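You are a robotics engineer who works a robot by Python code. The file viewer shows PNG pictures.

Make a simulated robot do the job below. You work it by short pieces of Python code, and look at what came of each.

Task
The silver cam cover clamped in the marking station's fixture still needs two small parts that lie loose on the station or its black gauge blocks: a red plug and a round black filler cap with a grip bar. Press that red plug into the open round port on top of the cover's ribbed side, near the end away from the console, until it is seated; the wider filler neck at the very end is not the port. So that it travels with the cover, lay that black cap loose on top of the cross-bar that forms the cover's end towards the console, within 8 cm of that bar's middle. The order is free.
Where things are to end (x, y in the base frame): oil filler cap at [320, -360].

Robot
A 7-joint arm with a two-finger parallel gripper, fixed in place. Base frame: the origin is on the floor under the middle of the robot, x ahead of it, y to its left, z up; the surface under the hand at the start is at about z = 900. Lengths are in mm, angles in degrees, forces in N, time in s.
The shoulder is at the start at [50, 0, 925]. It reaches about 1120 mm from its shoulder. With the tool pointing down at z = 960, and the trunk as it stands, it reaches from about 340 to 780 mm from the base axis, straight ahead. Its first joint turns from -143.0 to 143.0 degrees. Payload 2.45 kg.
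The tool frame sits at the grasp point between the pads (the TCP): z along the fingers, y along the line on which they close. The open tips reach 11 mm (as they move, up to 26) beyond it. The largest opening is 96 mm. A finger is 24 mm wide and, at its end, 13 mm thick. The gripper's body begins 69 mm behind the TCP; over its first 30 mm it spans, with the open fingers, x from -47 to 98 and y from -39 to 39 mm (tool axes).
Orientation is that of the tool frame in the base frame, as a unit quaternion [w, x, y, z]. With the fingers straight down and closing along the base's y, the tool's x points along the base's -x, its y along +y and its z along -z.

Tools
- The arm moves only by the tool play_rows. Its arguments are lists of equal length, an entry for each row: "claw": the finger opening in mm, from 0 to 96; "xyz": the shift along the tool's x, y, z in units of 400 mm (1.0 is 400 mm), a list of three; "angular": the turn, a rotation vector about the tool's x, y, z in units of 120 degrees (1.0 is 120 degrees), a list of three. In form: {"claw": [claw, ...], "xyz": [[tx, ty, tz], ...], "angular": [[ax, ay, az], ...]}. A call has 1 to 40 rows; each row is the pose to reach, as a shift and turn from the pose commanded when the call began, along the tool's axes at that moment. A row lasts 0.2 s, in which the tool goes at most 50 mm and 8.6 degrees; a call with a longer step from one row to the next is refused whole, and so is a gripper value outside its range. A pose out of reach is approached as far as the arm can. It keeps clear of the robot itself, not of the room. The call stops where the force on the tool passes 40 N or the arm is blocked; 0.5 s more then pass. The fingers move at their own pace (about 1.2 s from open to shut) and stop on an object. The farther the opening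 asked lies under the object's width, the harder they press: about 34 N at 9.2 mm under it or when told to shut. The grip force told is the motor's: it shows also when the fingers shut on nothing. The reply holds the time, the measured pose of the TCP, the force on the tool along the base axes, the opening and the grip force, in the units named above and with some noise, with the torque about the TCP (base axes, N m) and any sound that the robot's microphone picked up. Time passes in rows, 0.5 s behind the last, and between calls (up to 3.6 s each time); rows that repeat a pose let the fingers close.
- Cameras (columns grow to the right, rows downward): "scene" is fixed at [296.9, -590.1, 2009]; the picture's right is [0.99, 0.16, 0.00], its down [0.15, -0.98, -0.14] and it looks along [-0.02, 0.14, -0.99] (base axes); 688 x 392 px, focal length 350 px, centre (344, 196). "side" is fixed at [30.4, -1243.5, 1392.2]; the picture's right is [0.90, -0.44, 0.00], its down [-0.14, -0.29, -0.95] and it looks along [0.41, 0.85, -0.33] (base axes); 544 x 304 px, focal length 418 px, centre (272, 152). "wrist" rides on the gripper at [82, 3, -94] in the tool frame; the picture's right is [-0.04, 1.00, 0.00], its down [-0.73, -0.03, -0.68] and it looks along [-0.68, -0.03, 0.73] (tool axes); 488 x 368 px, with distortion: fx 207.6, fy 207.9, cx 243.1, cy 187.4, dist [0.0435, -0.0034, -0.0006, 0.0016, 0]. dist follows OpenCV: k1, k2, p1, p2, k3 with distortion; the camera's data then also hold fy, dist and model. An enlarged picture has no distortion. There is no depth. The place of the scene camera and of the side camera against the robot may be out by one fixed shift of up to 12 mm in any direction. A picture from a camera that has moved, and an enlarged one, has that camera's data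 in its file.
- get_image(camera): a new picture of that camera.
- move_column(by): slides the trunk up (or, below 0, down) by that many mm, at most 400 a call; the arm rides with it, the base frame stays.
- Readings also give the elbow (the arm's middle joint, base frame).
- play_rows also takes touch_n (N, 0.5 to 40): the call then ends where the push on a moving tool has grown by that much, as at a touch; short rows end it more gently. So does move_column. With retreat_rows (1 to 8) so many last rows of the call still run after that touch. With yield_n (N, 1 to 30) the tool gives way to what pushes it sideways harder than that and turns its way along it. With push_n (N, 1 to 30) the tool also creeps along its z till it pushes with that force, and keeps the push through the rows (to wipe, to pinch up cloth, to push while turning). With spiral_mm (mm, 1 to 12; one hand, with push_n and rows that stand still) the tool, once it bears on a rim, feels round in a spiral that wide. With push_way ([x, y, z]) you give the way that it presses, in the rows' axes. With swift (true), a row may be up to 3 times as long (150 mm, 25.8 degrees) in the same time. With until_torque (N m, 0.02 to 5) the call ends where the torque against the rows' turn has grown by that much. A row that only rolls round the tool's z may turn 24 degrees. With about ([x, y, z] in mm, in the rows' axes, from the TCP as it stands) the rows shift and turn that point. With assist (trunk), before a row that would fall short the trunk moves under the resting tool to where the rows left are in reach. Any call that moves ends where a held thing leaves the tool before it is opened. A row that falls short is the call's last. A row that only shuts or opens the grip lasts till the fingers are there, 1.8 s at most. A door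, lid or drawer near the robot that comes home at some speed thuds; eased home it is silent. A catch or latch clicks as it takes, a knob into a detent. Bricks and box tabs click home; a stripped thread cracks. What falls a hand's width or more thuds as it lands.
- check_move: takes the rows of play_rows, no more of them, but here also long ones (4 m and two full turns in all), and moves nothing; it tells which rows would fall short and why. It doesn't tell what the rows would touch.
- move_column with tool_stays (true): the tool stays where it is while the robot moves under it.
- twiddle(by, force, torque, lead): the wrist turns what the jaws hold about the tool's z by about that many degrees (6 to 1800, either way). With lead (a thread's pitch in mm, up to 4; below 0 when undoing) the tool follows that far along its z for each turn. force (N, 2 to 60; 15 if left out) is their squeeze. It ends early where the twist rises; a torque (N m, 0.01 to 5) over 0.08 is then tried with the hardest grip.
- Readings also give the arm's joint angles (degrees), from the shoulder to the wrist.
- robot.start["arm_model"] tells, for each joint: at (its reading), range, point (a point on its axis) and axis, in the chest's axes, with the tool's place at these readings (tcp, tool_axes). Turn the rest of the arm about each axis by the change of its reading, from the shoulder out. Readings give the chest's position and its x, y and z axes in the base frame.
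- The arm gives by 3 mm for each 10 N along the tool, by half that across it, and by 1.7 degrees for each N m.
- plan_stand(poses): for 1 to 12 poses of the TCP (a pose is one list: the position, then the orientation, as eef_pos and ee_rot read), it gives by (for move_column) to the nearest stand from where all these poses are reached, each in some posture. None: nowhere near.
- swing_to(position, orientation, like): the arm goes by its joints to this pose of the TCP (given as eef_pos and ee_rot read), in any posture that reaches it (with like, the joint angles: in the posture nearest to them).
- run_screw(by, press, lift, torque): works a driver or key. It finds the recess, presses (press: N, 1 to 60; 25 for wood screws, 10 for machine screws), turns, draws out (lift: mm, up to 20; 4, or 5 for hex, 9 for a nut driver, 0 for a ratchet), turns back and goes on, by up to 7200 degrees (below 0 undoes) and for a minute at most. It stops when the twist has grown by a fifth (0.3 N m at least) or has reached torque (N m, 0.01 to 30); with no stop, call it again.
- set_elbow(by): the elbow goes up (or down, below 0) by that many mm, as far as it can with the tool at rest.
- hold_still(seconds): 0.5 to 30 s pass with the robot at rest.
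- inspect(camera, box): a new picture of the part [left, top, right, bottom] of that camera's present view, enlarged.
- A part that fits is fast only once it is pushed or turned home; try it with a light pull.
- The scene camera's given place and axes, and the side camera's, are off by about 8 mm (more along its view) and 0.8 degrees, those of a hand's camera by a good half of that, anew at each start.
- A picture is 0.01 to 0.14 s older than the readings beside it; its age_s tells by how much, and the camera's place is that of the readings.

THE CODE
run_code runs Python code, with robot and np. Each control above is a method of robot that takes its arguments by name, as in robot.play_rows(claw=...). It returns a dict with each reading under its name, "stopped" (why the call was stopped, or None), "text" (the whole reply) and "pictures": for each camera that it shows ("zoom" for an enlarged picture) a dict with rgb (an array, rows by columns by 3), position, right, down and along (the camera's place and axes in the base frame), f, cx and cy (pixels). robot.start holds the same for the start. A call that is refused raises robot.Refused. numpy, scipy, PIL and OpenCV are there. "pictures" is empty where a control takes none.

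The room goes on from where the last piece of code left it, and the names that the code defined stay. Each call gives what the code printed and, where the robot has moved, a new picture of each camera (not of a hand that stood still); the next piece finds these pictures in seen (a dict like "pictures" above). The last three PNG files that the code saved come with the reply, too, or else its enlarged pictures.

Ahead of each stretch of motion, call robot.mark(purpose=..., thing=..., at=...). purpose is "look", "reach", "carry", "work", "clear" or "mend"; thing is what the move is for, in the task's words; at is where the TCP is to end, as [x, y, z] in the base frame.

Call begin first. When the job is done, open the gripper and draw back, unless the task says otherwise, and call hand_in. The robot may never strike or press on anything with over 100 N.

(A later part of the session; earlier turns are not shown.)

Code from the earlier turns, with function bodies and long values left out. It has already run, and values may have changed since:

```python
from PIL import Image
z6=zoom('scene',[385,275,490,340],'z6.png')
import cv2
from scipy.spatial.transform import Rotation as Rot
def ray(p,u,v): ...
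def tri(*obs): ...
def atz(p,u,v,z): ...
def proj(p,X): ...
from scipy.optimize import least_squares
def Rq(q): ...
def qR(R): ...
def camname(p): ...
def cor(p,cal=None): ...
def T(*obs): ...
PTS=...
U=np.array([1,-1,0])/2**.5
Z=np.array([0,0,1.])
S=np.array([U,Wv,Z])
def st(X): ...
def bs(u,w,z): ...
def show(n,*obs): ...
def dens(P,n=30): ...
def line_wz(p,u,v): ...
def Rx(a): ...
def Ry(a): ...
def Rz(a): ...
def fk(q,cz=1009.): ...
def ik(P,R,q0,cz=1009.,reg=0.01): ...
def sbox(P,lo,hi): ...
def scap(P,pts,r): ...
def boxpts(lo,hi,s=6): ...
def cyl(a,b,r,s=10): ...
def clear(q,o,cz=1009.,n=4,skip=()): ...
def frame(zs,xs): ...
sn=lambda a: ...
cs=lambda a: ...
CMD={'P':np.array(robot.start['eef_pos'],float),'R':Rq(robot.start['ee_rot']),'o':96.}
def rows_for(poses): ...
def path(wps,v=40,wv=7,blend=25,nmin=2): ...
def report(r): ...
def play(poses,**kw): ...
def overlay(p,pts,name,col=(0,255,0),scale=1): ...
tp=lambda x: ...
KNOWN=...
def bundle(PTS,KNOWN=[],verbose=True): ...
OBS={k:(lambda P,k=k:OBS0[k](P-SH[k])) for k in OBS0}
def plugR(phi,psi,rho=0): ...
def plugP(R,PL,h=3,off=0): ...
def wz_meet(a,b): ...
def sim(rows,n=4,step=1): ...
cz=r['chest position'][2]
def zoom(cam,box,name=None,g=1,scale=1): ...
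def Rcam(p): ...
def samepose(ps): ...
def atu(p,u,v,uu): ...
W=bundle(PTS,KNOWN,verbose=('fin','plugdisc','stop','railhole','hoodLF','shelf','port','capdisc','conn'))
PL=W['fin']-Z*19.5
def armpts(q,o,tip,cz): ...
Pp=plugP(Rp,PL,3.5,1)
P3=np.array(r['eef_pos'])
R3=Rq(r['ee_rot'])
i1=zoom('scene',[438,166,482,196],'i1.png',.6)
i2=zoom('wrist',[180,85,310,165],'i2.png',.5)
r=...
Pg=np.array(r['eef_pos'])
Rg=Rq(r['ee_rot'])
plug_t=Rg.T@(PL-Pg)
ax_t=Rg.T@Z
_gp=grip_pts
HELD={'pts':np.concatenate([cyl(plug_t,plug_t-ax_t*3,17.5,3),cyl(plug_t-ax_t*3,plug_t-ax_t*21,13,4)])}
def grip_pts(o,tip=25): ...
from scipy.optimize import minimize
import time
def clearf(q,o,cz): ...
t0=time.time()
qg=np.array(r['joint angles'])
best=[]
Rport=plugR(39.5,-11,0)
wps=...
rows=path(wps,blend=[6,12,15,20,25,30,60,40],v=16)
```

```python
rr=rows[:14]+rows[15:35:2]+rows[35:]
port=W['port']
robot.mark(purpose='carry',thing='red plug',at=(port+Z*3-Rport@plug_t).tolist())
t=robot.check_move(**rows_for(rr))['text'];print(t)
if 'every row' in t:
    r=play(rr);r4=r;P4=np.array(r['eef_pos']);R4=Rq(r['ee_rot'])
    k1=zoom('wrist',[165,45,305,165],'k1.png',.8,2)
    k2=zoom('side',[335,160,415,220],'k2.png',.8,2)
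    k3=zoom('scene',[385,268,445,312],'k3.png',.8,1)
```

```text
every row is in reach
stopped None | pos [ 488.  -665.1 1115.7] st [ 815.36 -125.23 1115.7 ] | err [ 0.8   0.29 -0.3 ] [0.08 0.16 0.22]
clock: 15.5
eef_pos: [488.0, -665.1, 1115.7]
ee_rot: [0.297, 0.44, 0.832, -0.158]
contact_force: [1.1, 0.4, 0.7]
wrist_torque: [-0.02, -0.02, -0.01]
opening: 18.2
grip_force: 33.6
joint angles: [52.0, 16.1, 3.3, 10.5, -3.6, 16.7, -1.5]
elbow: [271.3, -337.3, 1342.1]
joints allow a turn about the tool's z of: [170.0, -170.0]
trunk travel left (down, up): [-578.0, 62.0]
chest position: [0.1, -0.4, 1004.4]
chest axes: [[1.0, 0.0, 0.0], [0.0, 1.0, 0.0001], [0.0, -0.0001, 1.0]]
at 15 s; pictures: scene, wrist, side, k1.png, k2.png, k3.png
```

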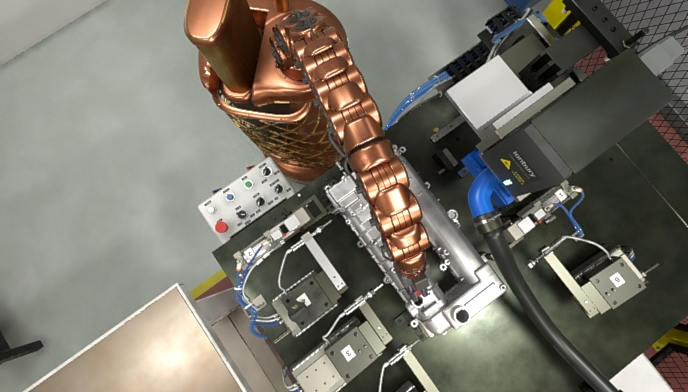

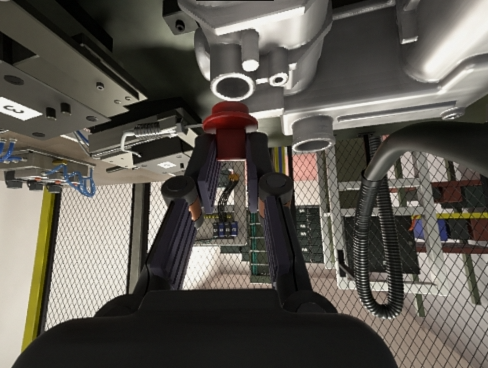

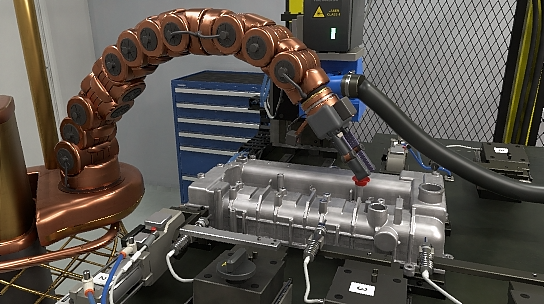

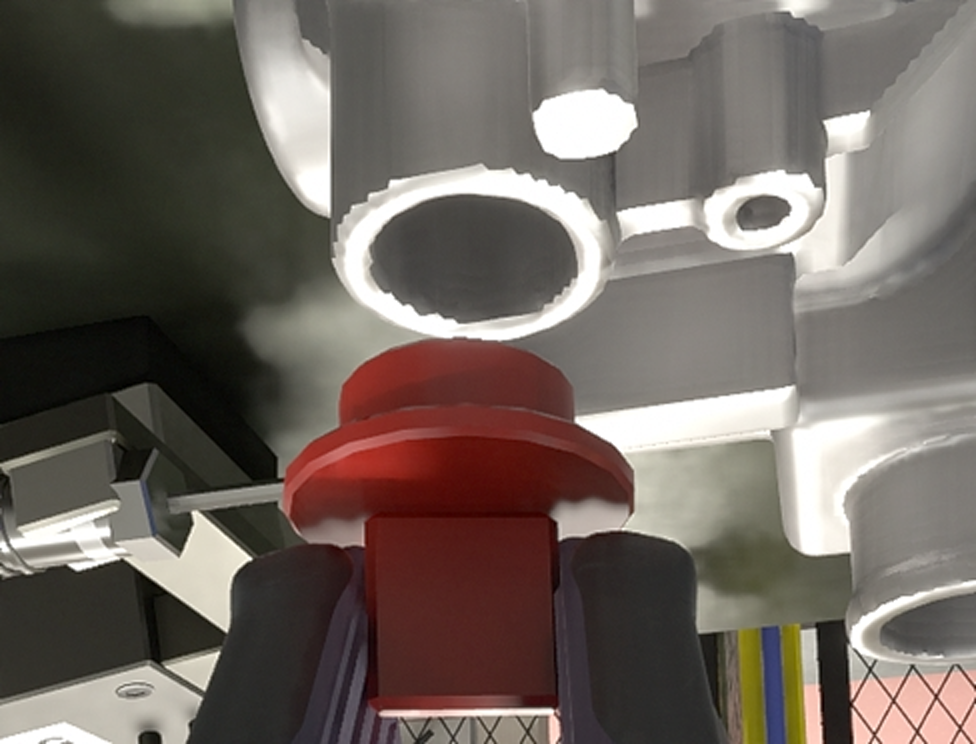

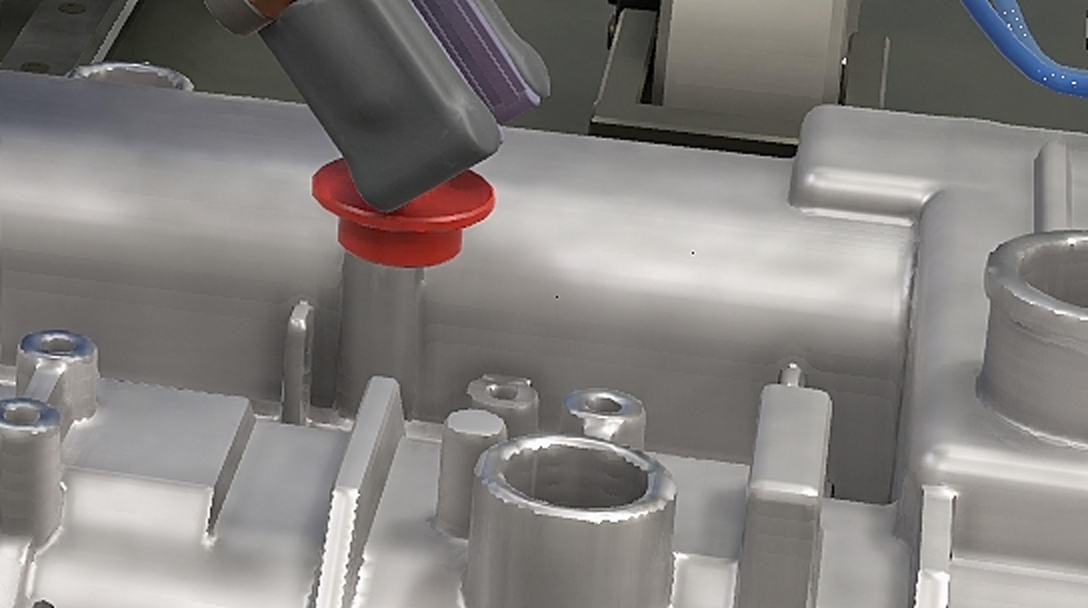

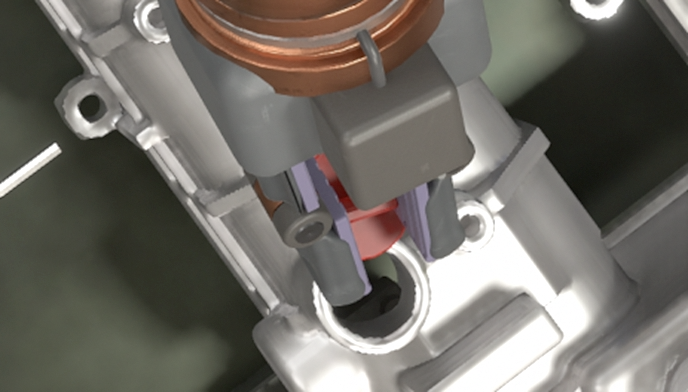

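```python
w4=seen['wrist']
hf=lambda x,y:((x+.5)/2-.5,(y+.5)/2-.5)
PTS['port']=[(z6,226,155),(k3,371,294),(k2,*hf(575,478)),(k1,*hf(473,257))]
PTS['sb']=[(z6,292,109),(k2,*hf(603,405)),(k1,*hf(764,212))]
PTS['pin']=[(z6,231,94),(k2,*hf(474,422)),(k1,*hf(585,123))]
PTS['stop'].append((i2,138,227))
KNOWN+= [(P3+R3@np.array([-12,-13.8,25]),i1,366,289,1.),(P3+R3@np.array([-12,13.8,25]),i1,455,204,1.),
         (P4+R4@np.array([-12,-9.5,25.5]),k3,369,292,1.),(P4+R4@np.array([-12,9.5,25.5]),k3,428,261,1.)]
W=bundle(PTS,KNOWN,verbose=('fin','port','sb','pin','capdisc','barnear','barfar','b1','b5','stop'))
for X,p,u,v,s in KNOWN: print(proj(cor(p),X)-[u,v],end=' ')
def redmask(p):
    a=p['rgb'].astype(float);return ((a[...,0]-1.6*np.maximum(a[...,1],a[...,2]))>5).astype(np.uint8)
def contour(p):
    a=cv2.resize(p['rgb'],None,fx=4,fy=4,interpolation=cv2.INTER_CUBIC)
    c=max(cv2.findContours(redmask({'rgb':a}),cv2.RETR_EXTERNAL,cv2.CHAIN_APPROX_NONE)[0],key=len)[:,0,:]
    return (c+.5)/4-.5
c1=contour(k1);c1=c1[c1[:,1]<258][::10]
c2=contour(k2);c2=c2[(c2[:,1]>108)|(c2[:,0]<168)|(c2[:,0]>238)][::6]
def rays(p,c):
    q=cor(p);return q['position'],np.array([ray(q,*x)[1] for x in c])
RS=[rays(k1,c1),rays(k2,c2)]
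def sdcyl(rho,h,r,h0,h1,b=.6):
    d=np.stack([rho-(r-b),np.abs(h-(h0+h1)/2)-((h1-h0)/2-b)],-1)
    return np.linalg.norm(np.maximum(d,0),axis=-1)+np.minimum(d.max(-1),0)-b
def plugres(x,RS):
    C=x[:3];a=np.array([x[3],x[4],1]);a/=np.linalg.norm(a);out=[]
    for o,D in RS:
        t=(D@(C-o))[:,None]+np.linspace(-28,28,281)[None]
        X=o+t[...,None]*D[:,None,:]-C;h=X@a;rho=np.linalg.norm(X-h[...,None]*a,axis=-1)
        out.append(np.minimum(sdcyl(rho,h,x[5],-x[6],0),sdcyl(rho,h,x[7],-x[8],-1)).min(1))
    return np.concatenate(out)
s=least_squares(plugres,np.concatenate([P4+R4@plug_t,[0,0,16.5,2.5,11.5,13]]),args=(RS,),loss='soft_l1',f_scale=.2,x_scale=[1,1,1,.05,.05,1,1,1,1])
print('\nplug',s.x,'rms',s.fun.std(),'st',st(s.x[:3]),'tilt st',np.degrees(st([s.x[3],s.x[4],0])),'tool',R4.T@(s.x[:3]-P4));PF=s.x
th=np.linspace(0,2*np.pi,48,endpoint=False);ring=np.stack([np.cos(th),np.sin(th),0*th],1)
pts=np.concatenate([W['port']+ring*12,W['port']+ring*16.5])
overlay(k1,pts,'o1.png',scale=2);overlay(k2,pts,'o2.png',scale=2);overlay(k3,pts,'o3.png',scale=2)
```

```text
{'scene': array([-0.99, -0.36,  5.93,  0.33, -0.28, -0.15]), 'side': array([-0.95,  0.02,  5.33, -0.37, -0.09,  0.49]), 'wrist': array([ 6.54,  3.19, 11.72,  0.39, -0.33,  0.08])} [2.5  3.12 2.11 0.17 0.15 0.09 2.13 2.66 2.53 0.15 0.13 0.15 0.38 0.41
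 0.51 0.1  0.11 0.14]
port [ 509.47 -699.51 1036.57] st [ 854.88 -134.37 1036.57] sd [0.61 0.76 0.91] res [0.41 0.41 0.21 0.25]
fin [ 622.22 -339.46  930.54] st [680.01 199.94 930.54] sd [0.83 0.6  0.87] res [0.05 0.06 0.08]
capdisc [ 199.53 -776.08 1051.89] st [ 689.86 -407.68 1051.89] sd [0.88 1.17 1.54] res [0.13 0.13]
b1 [ 262.12 -403.78 1040.27] st [ 470.87 -100.17 1040.27] sd [0.71 0.9  1.22] res [0.13 0.13]
b5 [ 323.97 -356.51 1035.41] st [ 481.18  -23.01 1035.41] sd [0.68 0.9  1.12] res [0.26 0.26]
barnear [ 186.2  -789.35 1074.36] st [ 689.82 -426.49 1074.36] sd [0.91 1.21 1.57] res [0.23 0.23]
barfar [ 217.17 -759.07 1067.11] st [ 690.3  -383.18 1067.11] sd [0.83 1.12 1.5 ] res [0.09 0.09]
stop [ 575.57 -311.94  953.44] st [627.56 186.41 953.44] sd [0.73 0.53 0.68] res [0.39 0.39 0.49 0.4 ]
sb [ 536.05 -675.38 1035.3 ] st [ 856.61  -98.52 1035.3 ] sd [0.72 0.72 0.93] res [0.46 0.27 0.33]
pin [ 507.98 -672.71 1036.77] st [ 834.88 -116.48 1036.77] sd [0.64 0.72 0.94] res [0.11 0.12 0.09]
[-0.49  3.05] [-1.04 -2.73] [0.11 3.75] [ 0.39 -0.95] [1.37 0.91] [-0.96  0.64] [ 1.26 -2.42] [-3.8   0.02] [ 0.92 -0.8 ] [2.63 0.52] 
plug [   489.3    -670.63   1085.41      0.04      0.03 289550.37      0.05
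      8.95     10.41] rms 0.044730800900119626 st [ 820.19 -128.22 1085.41] tilt st [0.14 2.74 0.  ] tool [15.1  -1.99 26.79]
at 15 s; pictures: o1.png, o2.png, o3.png
```

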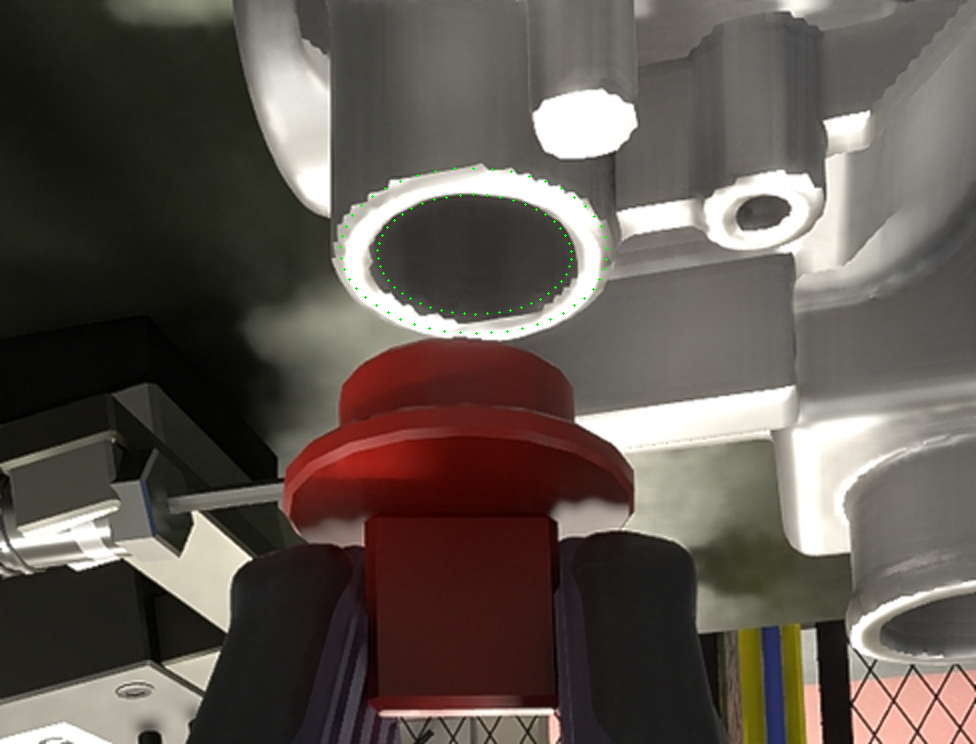

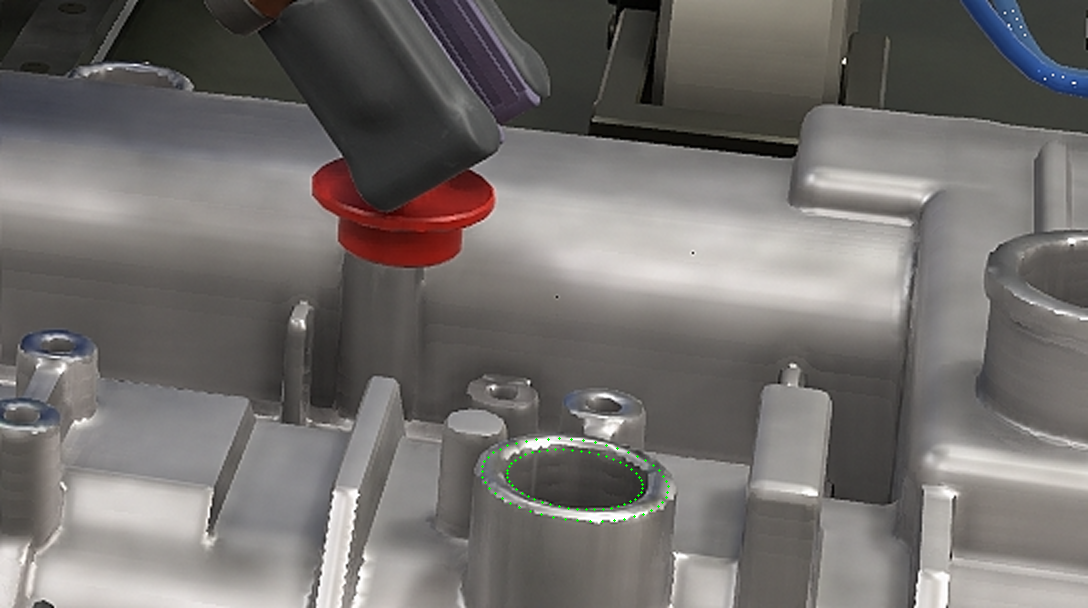

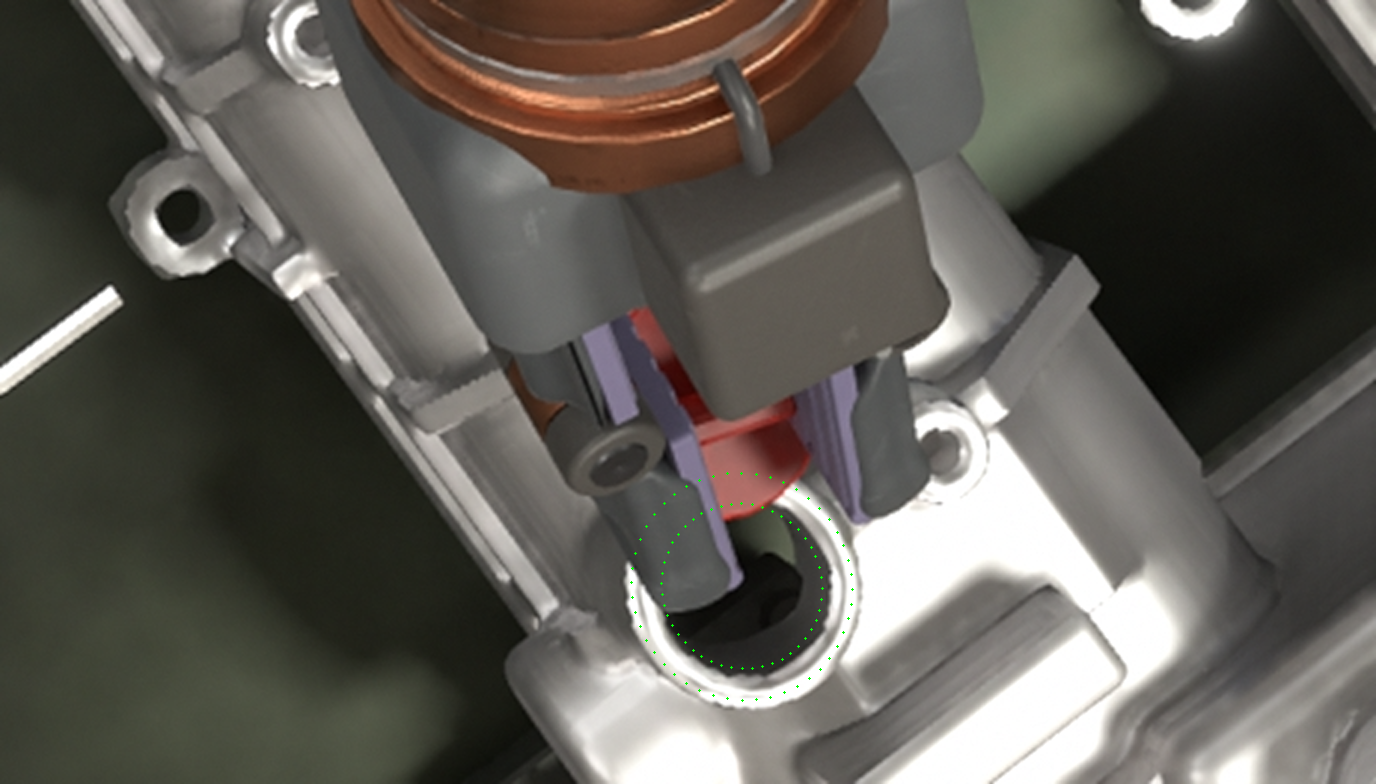

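```python
def sdcyl(rho,h,r,h0,h1,b=.6):
    d=np.stack([rho-(r-b),np.abs(h-(h0+h1)/2)-((h1-h0)/2-b)],-1)
    return np.linalg.norm(np.maximum(d,0),axis=-1)+np.minimum(d.max(-1),0)-b
def plugpts(x):
    C=x[:3];a=np.array([x[3],x[4],1]);a/=np.linalg.norm(a);e=np.cross([0,1,0],a);e/=np.linalg.norm(e);f=np.cross(a,e)
    t=np.linspace(0,2*np.pi,90,endpoint=False);rg=np.outer(np.cos(t),e)+np.outer(np.sin(t),f)
    return (np.concatenate([C+rg*(x[5]-.6),C+rg*x[5]-a*.6,C+rg*x[5]-a*x[6]]),np.concatenate([C+rg*x[7]-a*1,C+rg*x[9]-a*x[8]]))
from scipy.spatial import ConvexHull
def pp(q,X):
    d=X-q['position'];z=d@q['along'];return np.stack([q['cx']+q['f']*(d@q['right'])/z,q['cy']+q['f']*(d@q['down'])/z],1)
def plugres(x,V):
    out=[]
    for q,c in V:
        ds=[]
        for G in plugpts(x):
            E=ConvexHull(pp(q,G)).equations;ds.append((c@E[:,:2].T+E[:,2]).max(1))
        out.append(np.min(ds,0)*((x[:3]-q['position'])@q['along'])/q['f'])
    return np.concatenate(out)
V=[(cor(k1),c1),(cor(k2),c2)]
x0=np.concatenate([P4+R4@plug_t,[0,0,16.5,2.5,11.5,13,11.3]])
s=least_squares(plugres,x0,args=(V,),loss='soft_l1',f_scale=.15,x_scale=[1,1,1,.05,.05,1,1,1,1,1])
print('plug',s.x,'rms',s.fun.std(),'st',st(s.x[:3]),'tilt st',np.degrees(st([s.x[3],s.x[4],0])),'tool',R4.T@(s.x[:3]-P4));PF=s.x
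pts=np.concatenate(plugpts(PF))[::2]
overlay(k1,pts,'o1.png',scale=2);overlay(k2,pts,'o2.png',scale=2);overlay(k3,pts[:45],'o3.png',scale=2)
```

```text
plug [ 489.83 -669.27 1085.92    0.04    0.     15.87    1.6     8.63   10.51
   10.6 ] rms 1.0901874536490663 st [ 819.6  -126.88 1085.92] tilt st [1.6  1.94 0.  ] tool [15.42 -0.79 25.87]
at 15 s; pictures: o1.png, o2.png, o3.png
```

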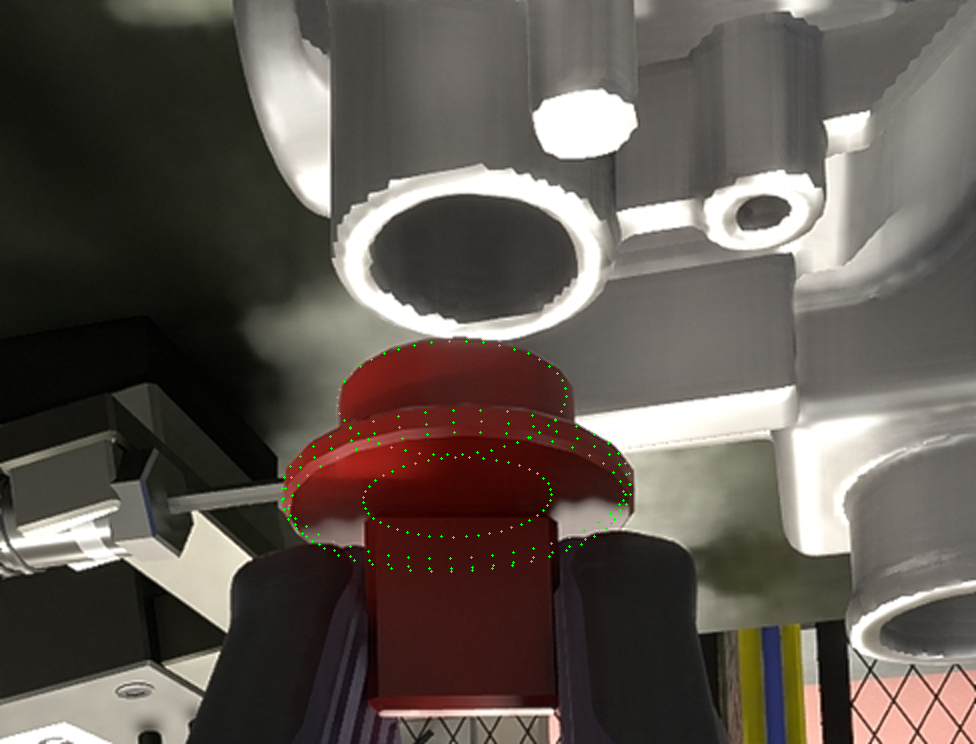

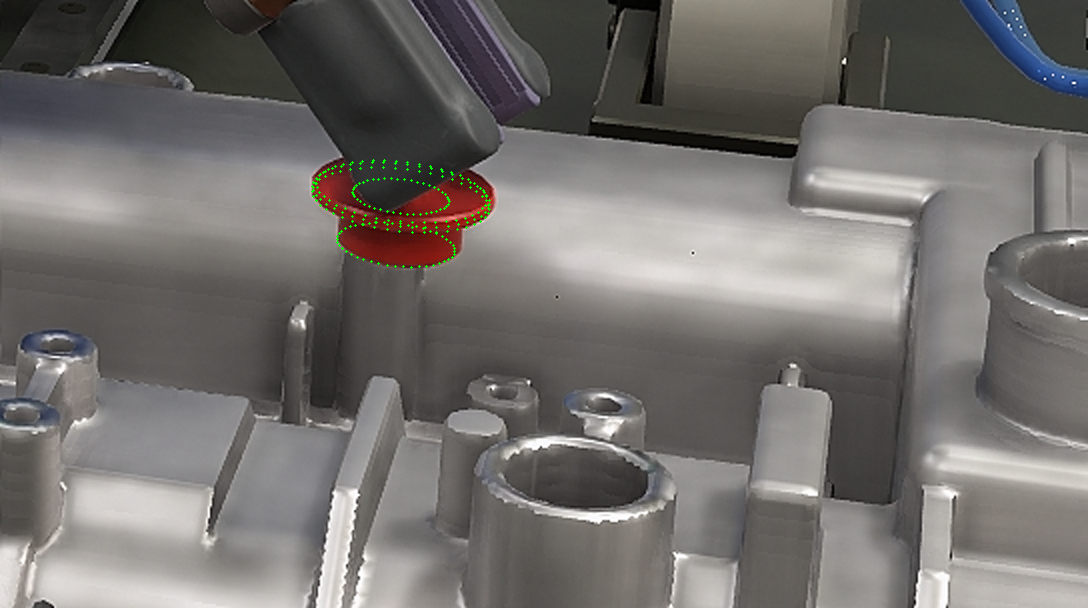

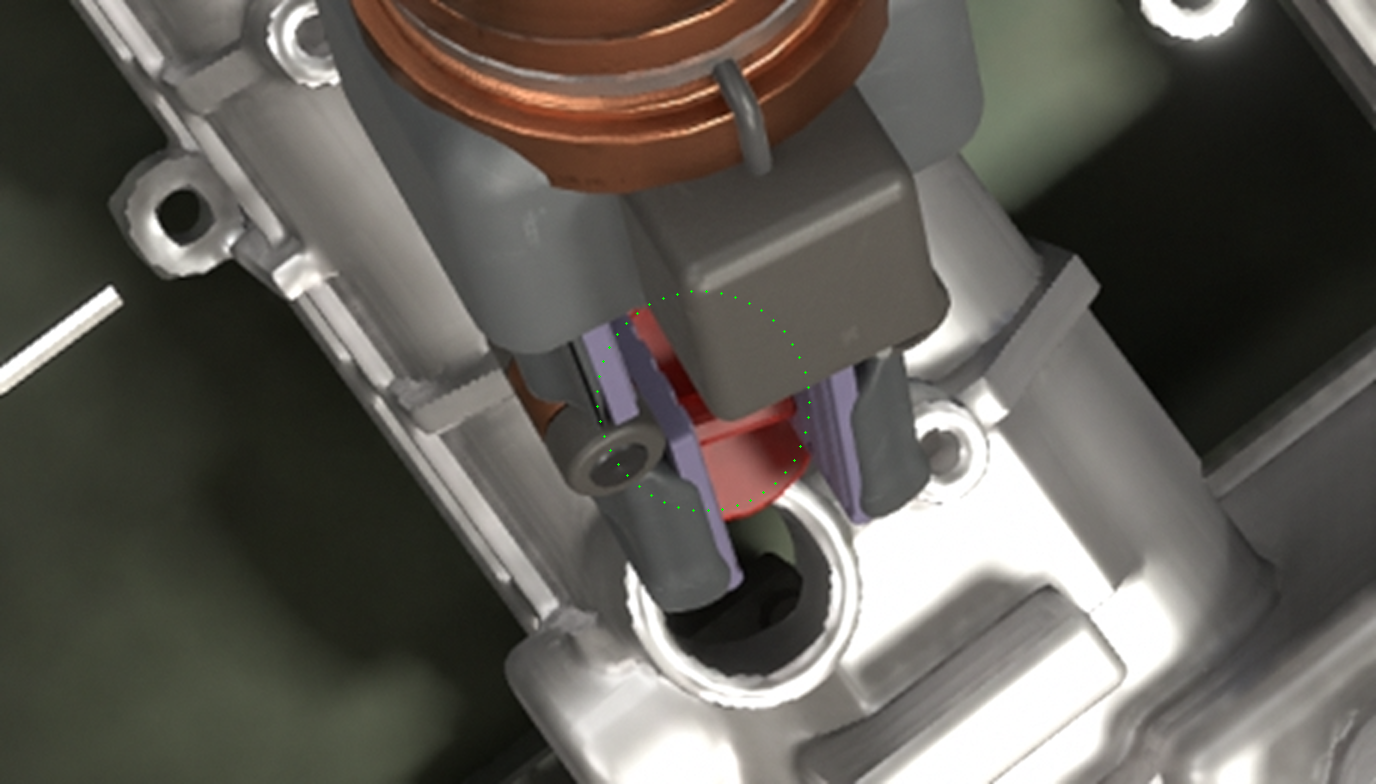

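```python
c1=contour(k1);c1=c1[c1[:,1]<243][::10]
c2=contour(k2);c2=c2[(c2[:,1]>109)|(c2[:,0]<166)|(c2[:,0]>240)][::5]
V=[(cor(k1),c1),(cor(k2),c2)]
def fitplug(V,x0):
    def f(x):
        V2=[V[0],(V[1][0],V[1][1]+[0,x[10]])]
        return np.concatenate([plugres(x,V2),[(x[7]-x[9]-.2)*.5,(x[6]-2.2)*.5,x[10]*.02]])
    s=least_squares(f,np.append(x0,0),x_scale=[1,1,1,.05,.05,1,1,1,1,1,3])
    print('plug',s.x,'rms',s.fun.std(),'st',st(s.x[:3]),'tilt st',np.degrees(st([s.x[3],s.x[4],0])));return s.x[:10]
PF=fitplug(V,x0);print('tool',R4.T@(PF[:3]-P4))
pts=np.concatenate(plugpts(PF))[::2]
overlay(k1,pts,'o1.png',scale=2);overlay(k2,pts,'o2.png',scale=2)
# fin edges as a check of the lean
uf=st(PF[:3])[0]
print([atu(k1,*hf(*p),uf-2.5) for p in [(366,520),(556,520),(368,700),(556,697)]])
```

```text
plug [ 489.87 -669.91 1087.06    0.04    0.03   16.11    2.82   10.01   12.06
   10.47    1.42] rms 0.3942143980096666 st [ 820.09 -127.3  1087.06] tilt st [0.57 2.8  0.  ]
tool [14.27 -1.11 25.34]
[array([ 817.59, -135.1 , 1086.76]), array([ 817.59, -117.3 , 1088.91]), array([ 817.59, -134.98, 1103.84]), array([ 817.59, -117.71, 1105.08])]
at 15 s; pictures: o1.png, o2.png
```

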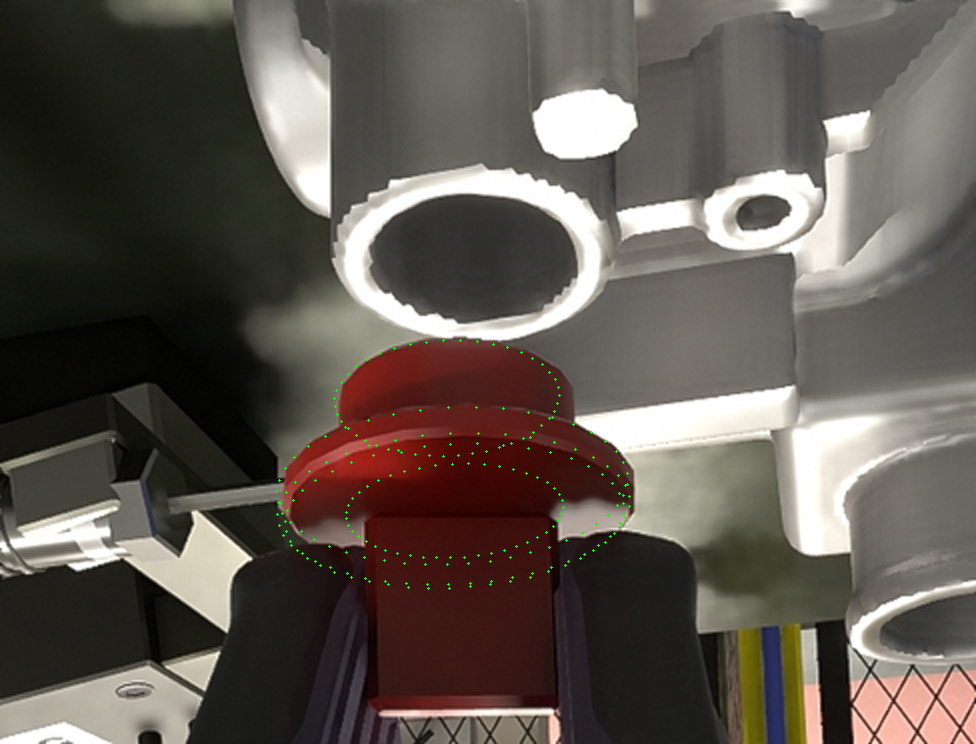

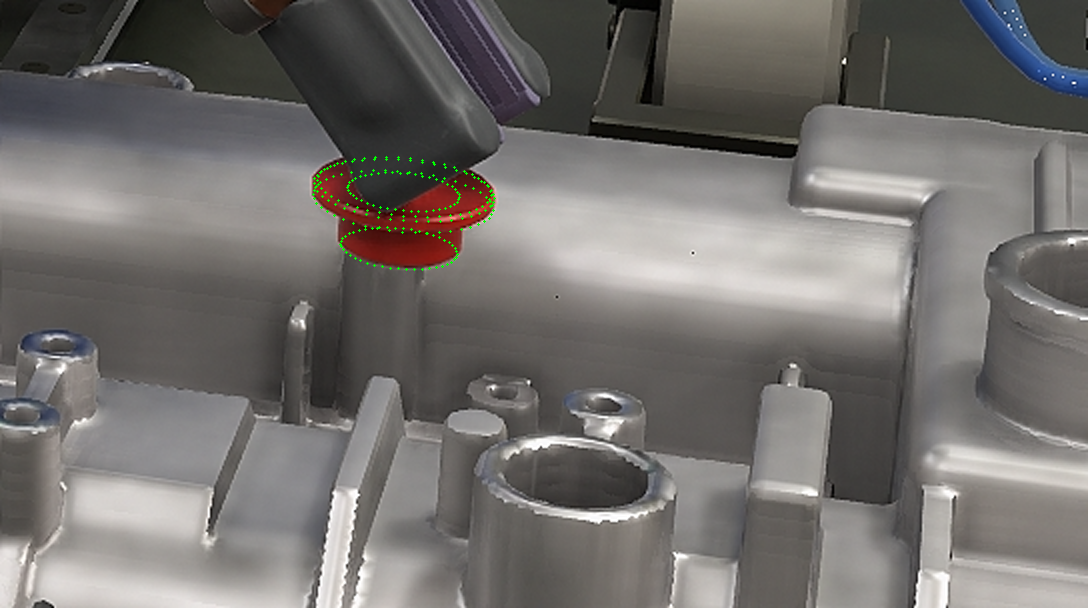

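```python
def redmask(p):
    a=cv2.GaussianBlur(p['rgb'].astype(float),(0,0),1.5);return ((a[...,0]+2)>1.3*(np.maximum(a[...,1],a[...,2])+2)).astype(np.uint8)
c1=contour(k1);c1=c1[c1[:,1]<243][::10]
c2=contour(k2);c2=c2[(c2[:,1]>109)|(c2[:,0]<166)|(c2[:,0]>240)][::5]
V=[(cor(k1),c1),(cor(k2),c2)]
PF=fitplug(V,x0);print('tool',R4.T@(PF[:3]-P4))
pts=np.concatenate(plugpts(PF))[::2]
def ov2(p,pts,c,name,box):
    overlay(p,pts,name,scale=4);im=np.array(Image.open(name))
    for x in c: cv2.circle(im,tuple(int(v) for v in (x+.5)*4),2,(0,200,255),-1)
    Image.fromarray(im[box[1]*4:box[3]*4,box[0]*4:box[2]*4]).save(name)
ov2(k1,pts,c1,'o1.png',(130,150,330,300));ov2(k2,pts,c2,'o2.png',(140,60,270,150))
```

```text
plug [ 490.1  -669.54 1086.94    0.01    0.01   16.31    2.48   11.34   11.69
   10.92    0.76] rms 0.09204720389326221 st [ 819.99 -126.88 1086.94] tilt st [0.23 0.72 0.  ]
tool [14.48 -0.72 25.32]
at 15 s; pictures: o1.png, o2.png
```

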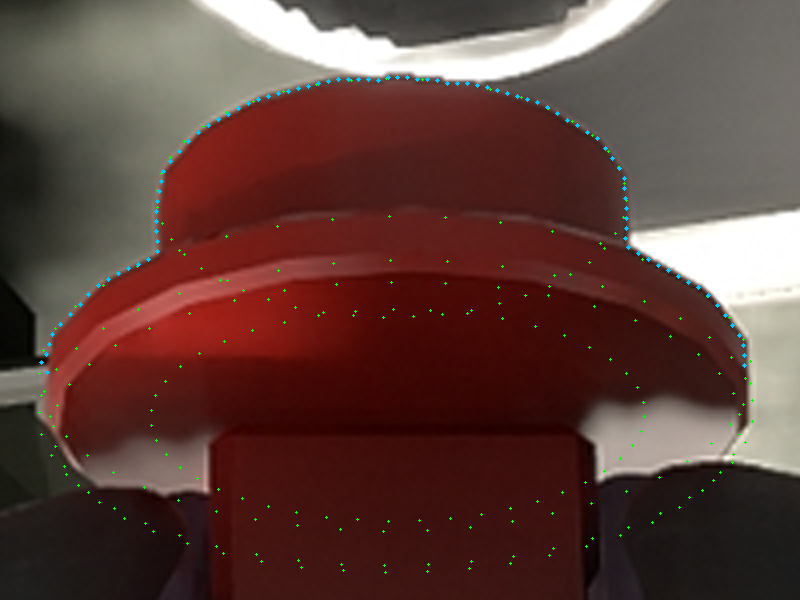

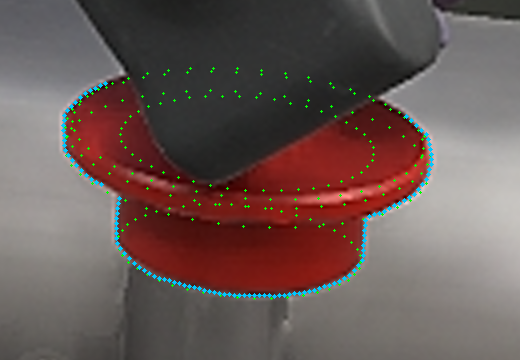

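```python
port=W['port']
d=port+Z*15.7-PF[:3]
Pa=CMD['P']+d
robot.mark(purpose='carry',thing='red plug',at=(Pa-Z*13.2).tolist())
rows=path([(Pa+Z*14,Rport,0),(Pa,Rport,0)],blend=14,v=16)
r=play(rows);r5=r
l1=zoom('wrist',[180,70,280,150],'l1.png',.8,2)
l2=zoom('side',[350,182,406,222],'l2.png',.8,2)
l3=zoom('scene',[398,284,442,314],'l3.png',.8,1)
```

```text
stopped None | pos [ 508.6 -695.7 1082. ] st [ 851.57 -132.3  1082.  ] | err [ 2.03 -0.35  0.67] [-0.11  0.03  0.23]
clock: 17.0
eef_pos: [508.6, -695.7, 1082.0]
ee_rot: [0.299, 0.44, 0.832, -0.159]
contact_force: [-0.1, 0.3, 0.1]
wrist_torque: [0.03, -0.01, 0.0]
opening: 18.2
grip_force: 34.1
joint angles: [51.2, 19.3, 3.8, 7.4, -2.5, 17.6, -2.5]
elbow: [294.2, -366.8, 1294.1]
joints allow a turn about the tool's z of: [180.0, -180.0]
trunk travel left (down, up): [-578.0, 62.0]
chest position: [0.1, -0.5, 1004.4]
chest axes: [[1.0, 0.0, 0.0], [0.0, 1.0, 0.0002], [0.0, -0.0002, 1.0]]
at 17 s; pictures: scene, wrist, side, l1.png, l2.png, l3.png
```

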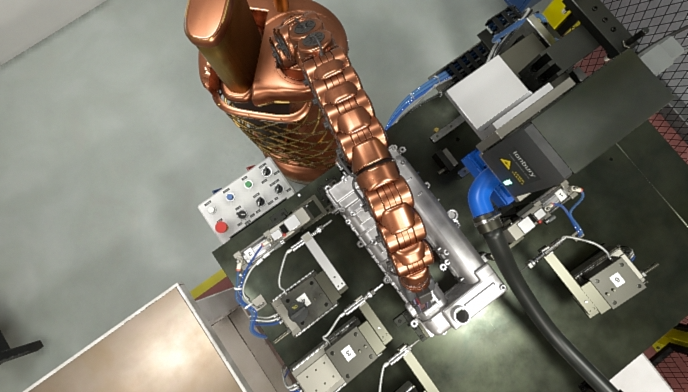

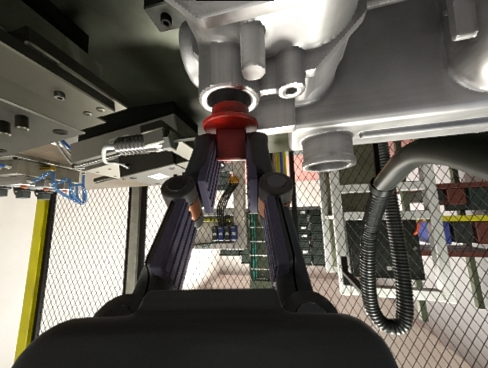

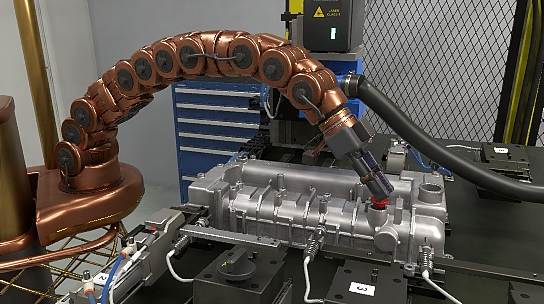

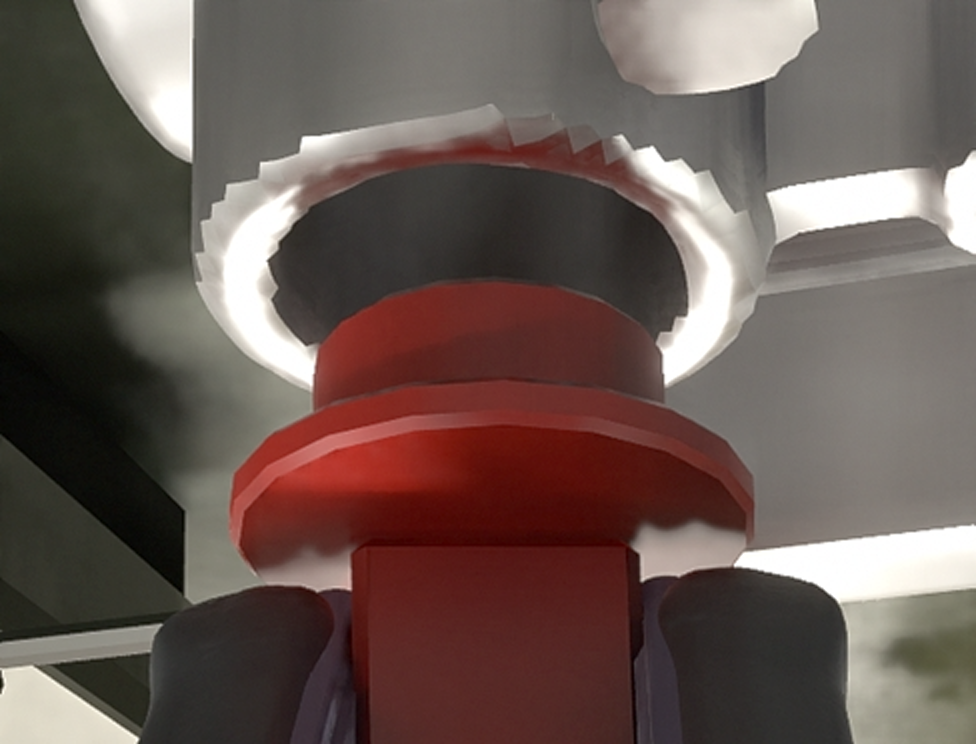

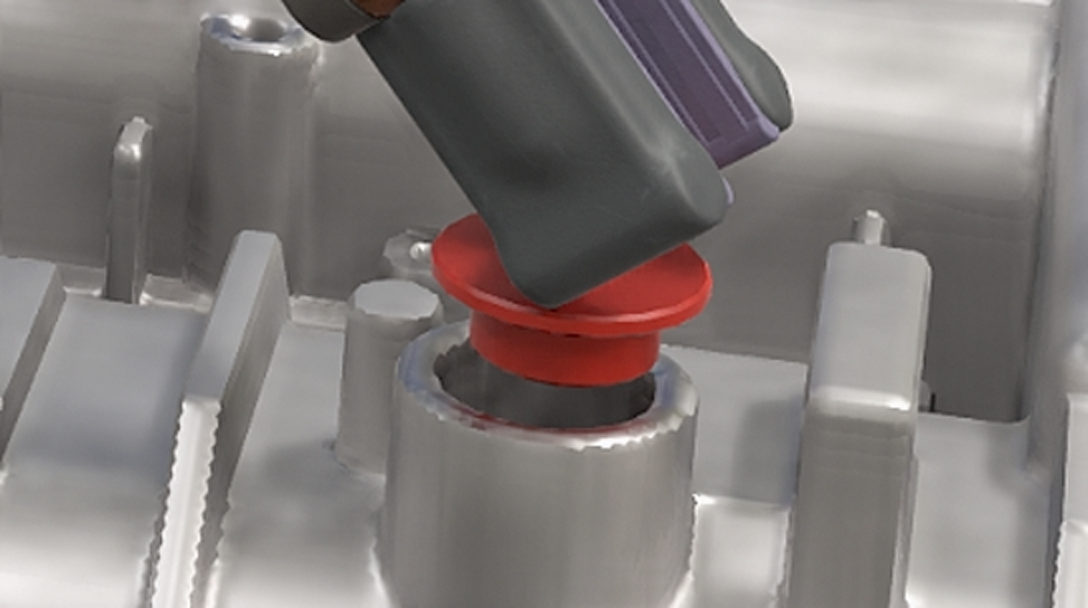

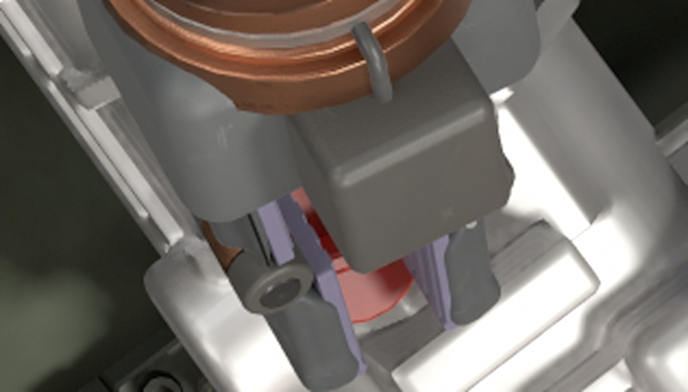

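```python
c1=contour(l1);c1=c1[c1[:,1]<255][::14]
c2=contour(l2);c2=c2[(c2[:,1]>158)|(c2[:,0]<230)|(c2[:,0]>348)][::7]
V=[(cor(l1),c1),(cor(l2),c2)]
x1=PF.copy();x1[:3]=port+Z*15.7
PF2=fitplug(V,x1)
# port's inner rim, from edge points in both views
e1=[(275,255),(310,207),(385,174),(480,163),(570,173),(650,213),(686,280),(683,320),(292,335)]
e2=[(436,366),(445,393),(485,416),(545,427),(610,426),(645,410),(655,390),(455,344)]
def fr(x):
    o=[]
    for p,e in ((l1,e1),(l2,e2)):
        for a in e: o.append(np.linalg.norm((atz(cor(p),*hf(*a),x[2])-x[:3])[:2])-x[3])
    return o
s=least_squares(fr,np.append(port,12.5));print(s.x,st(s.x[:3]),s.fun)
port2=s.x[:3]
a=np.array([PF2[3],PF2[4],1]);tipc=PF2[:3]-a*PF2[8]
print('stem end - port',st(tipc-port2),st(tipc-port))
```

```text
plug [ 510.17 -701.92 1052.83    0.02    0.02   16.43    2.7    11.01   12.1
   10.88    5.73] rms 0.14841625314318238 st [ 857.08 -135.58 1052.83] tilt st [0.19 1.43 0.  ]
[ 508.77 -699.55 1037.07   13.01] [ 854.41 -134.9  1037.07] [ 0.24  0.57  0.55  0.46  0.48 -0.01 -0.67 -0.33  0.31 -0.63 -0.54 -0.49
 -0.84  0.09  0.31  0.59 -0.09]
stem end - port [ 2.63 -0.99  3.66] [ 2.16 -1.51  4.16]
at 17 s; pictures: none, as the robot has not moved
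```

```python
dR=Rot.from_rotvec(np.radians(1.2)*U).as_matrix()   # top of the plug towards -w
print(st(dR@a))
Rin=dR@Rport
Pb=tipc+dR@(CMD['P']-tipc)+bs(-1.7,0,0)
robot.mark(purpose='work',thing='red plug',at=(Pb-Z*13.3).tolist())
rows=[(Pb-Z*h,Rin,0) for h in (1,2.5,4,5.5,7,8.5,10,11.5,13,14.5)]
r=play(rows,touch_n=7)
m1=zoom('wrist',[180,80,280,160],'m1.png',.8,2)
m2=zoom('side',[350,182,406,222],'m2.png',.8,2)
```

```text
[0. 0. 1.]
stopped stopped in row 8: the force on the tool changed by as much as was asked; the commanded pose now lies on the row's line, as far along as the tool got | pos [ 506.7 -695.3 1075.1] st [ 849.94 -133.36 1075.1 ] | err [0. 0. 0.] [0. 0. 0.]
clock: 19.1
eef_pos: [506.7, -695.3, 1075.1]
ee_rot: [0.306, 0.443, 0.83, -0.148]
contact_force: [1.5, -0.3, 0.7]
wrist_torque: [-0.07, -0.06, -0.04]
opening: 18.2
grip_force: 34.1
joint angles: [50.8, 19.1, 4.5, 8.1, -1.2, 16.9, -3.5]
elbow: [286.9, -373.2, 1294.3]
joints allow a turn about the tool's z of: [180.0, -180.0]
trunk travel left (down, up): [-579.0, 61.0]
chest position: [0.1, -0.5, 1004.3]
chest axes: [[1.0, -0.0001, 0.0], [0.0001, 1.0, 0.0001], [0.0, -0.0001, 1.0]]
stopped in row 8: the force on the tool changed by as much as was asked; the commanded pose now lies on the row's line, as far along as the tool got
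at 19 s; pictures: scene, wrist, side, m1.png, m2.png
```

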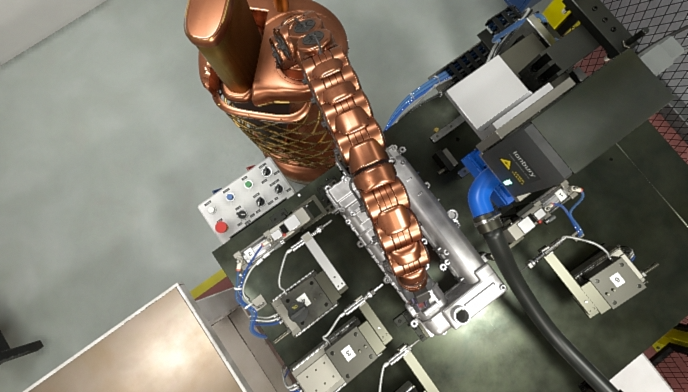

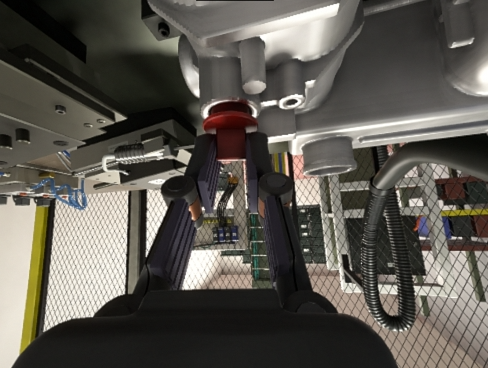

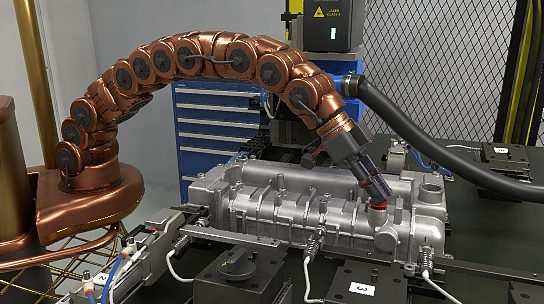

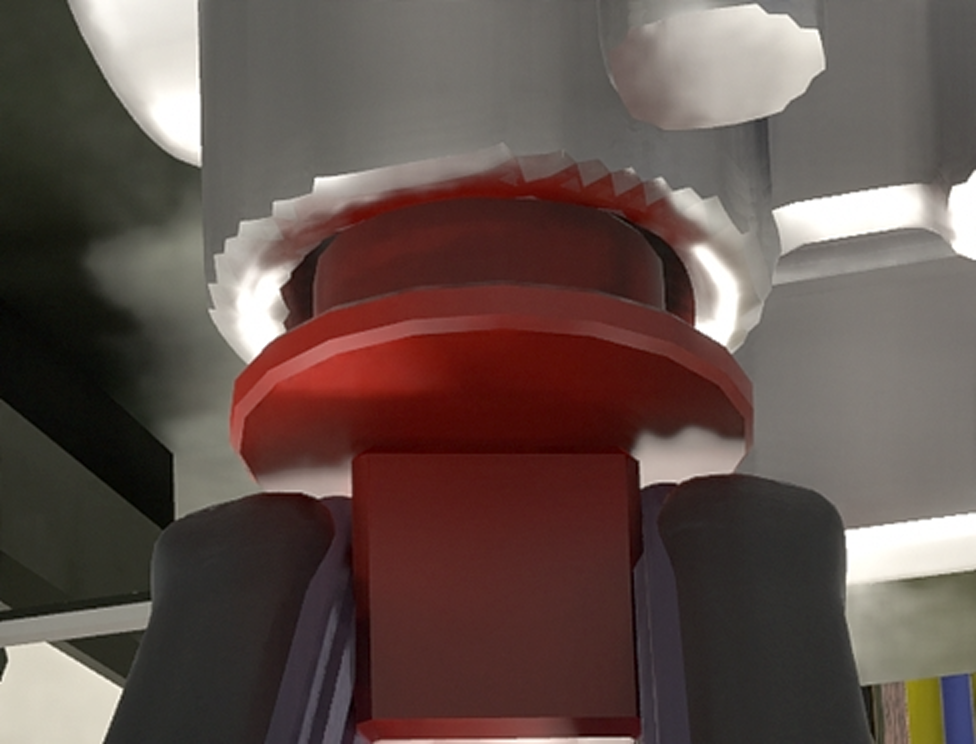

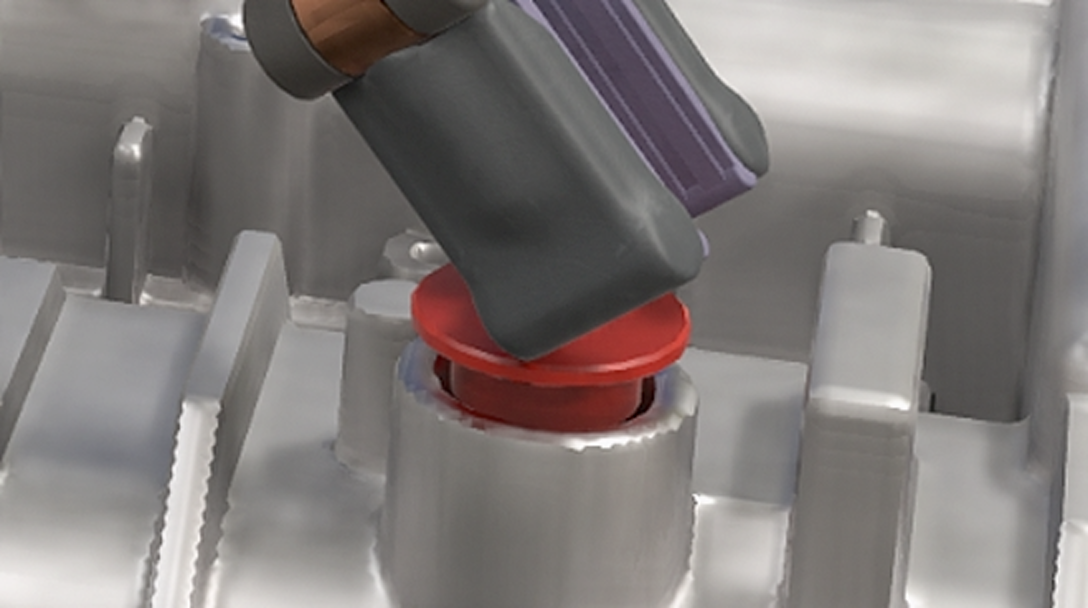

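```python
CMD['R']=Rin.copy();CMD['P']=np.array([Pb[0],Pb[1],r['eef_pos'][2]])
fw=Rin[:,2]*[1,1,0];fw/=np.linalg.norm(fw)
way=Rin.T@(-Z*cs(3)+fw*sn(3))
robot.mark(purpose='work',thing='red plug',at=(Pb-Z*13.3).tolist())
r=play([(CMD['P'],Rin,0)]*9,push_n=25,push_way=way.tolist())
m1=zoom('wrist',[180,80,280,160],'m1.png',.8,2)
m2=zoom('side',[350,182,406,222],'m2.png',.8,2)
```

```text
stopped None | pos [ 506.2 -695.9 1068.8] st [ 850.01 -134.14 1068.8 ] | err [ 1.44 -1.15 -6.3 ] [-0.74 -0.48  0.28]
clock: 21.0
eef_pos: [506.2, -695.9, 1068.8]
ee_rot: [0.308, 0.442, 0.829, -0.152]
contact_force: [1.5, 1.1, 23.5]
mean force: [2.28, -0.42, 16.96]
wrist_torque: [-0.07, -0.16, -0.08]
opening: 18.2
grip_force: 34.1
joint angles: [50.7, 19.1, 4.6, 8.4, -1.5, 16.3, -3.4]
elbow: [289.3, -367.6, 1292.9]
joints allow a turn about the tool's z of: [180.0, -180.0]
trunk travel left (down, up): [-579.0, 61.0]
chest position: [-0.9, 0.3, 1002.6]
chest axes: [[1.0, 0.0, 0.0006], [0.0, 1.0, -0.001], [-0.0006, 0.001, 1.0]]
heard: snap
at 21 s; pictures: scene, wrist, side, m1.png, m2.png
```

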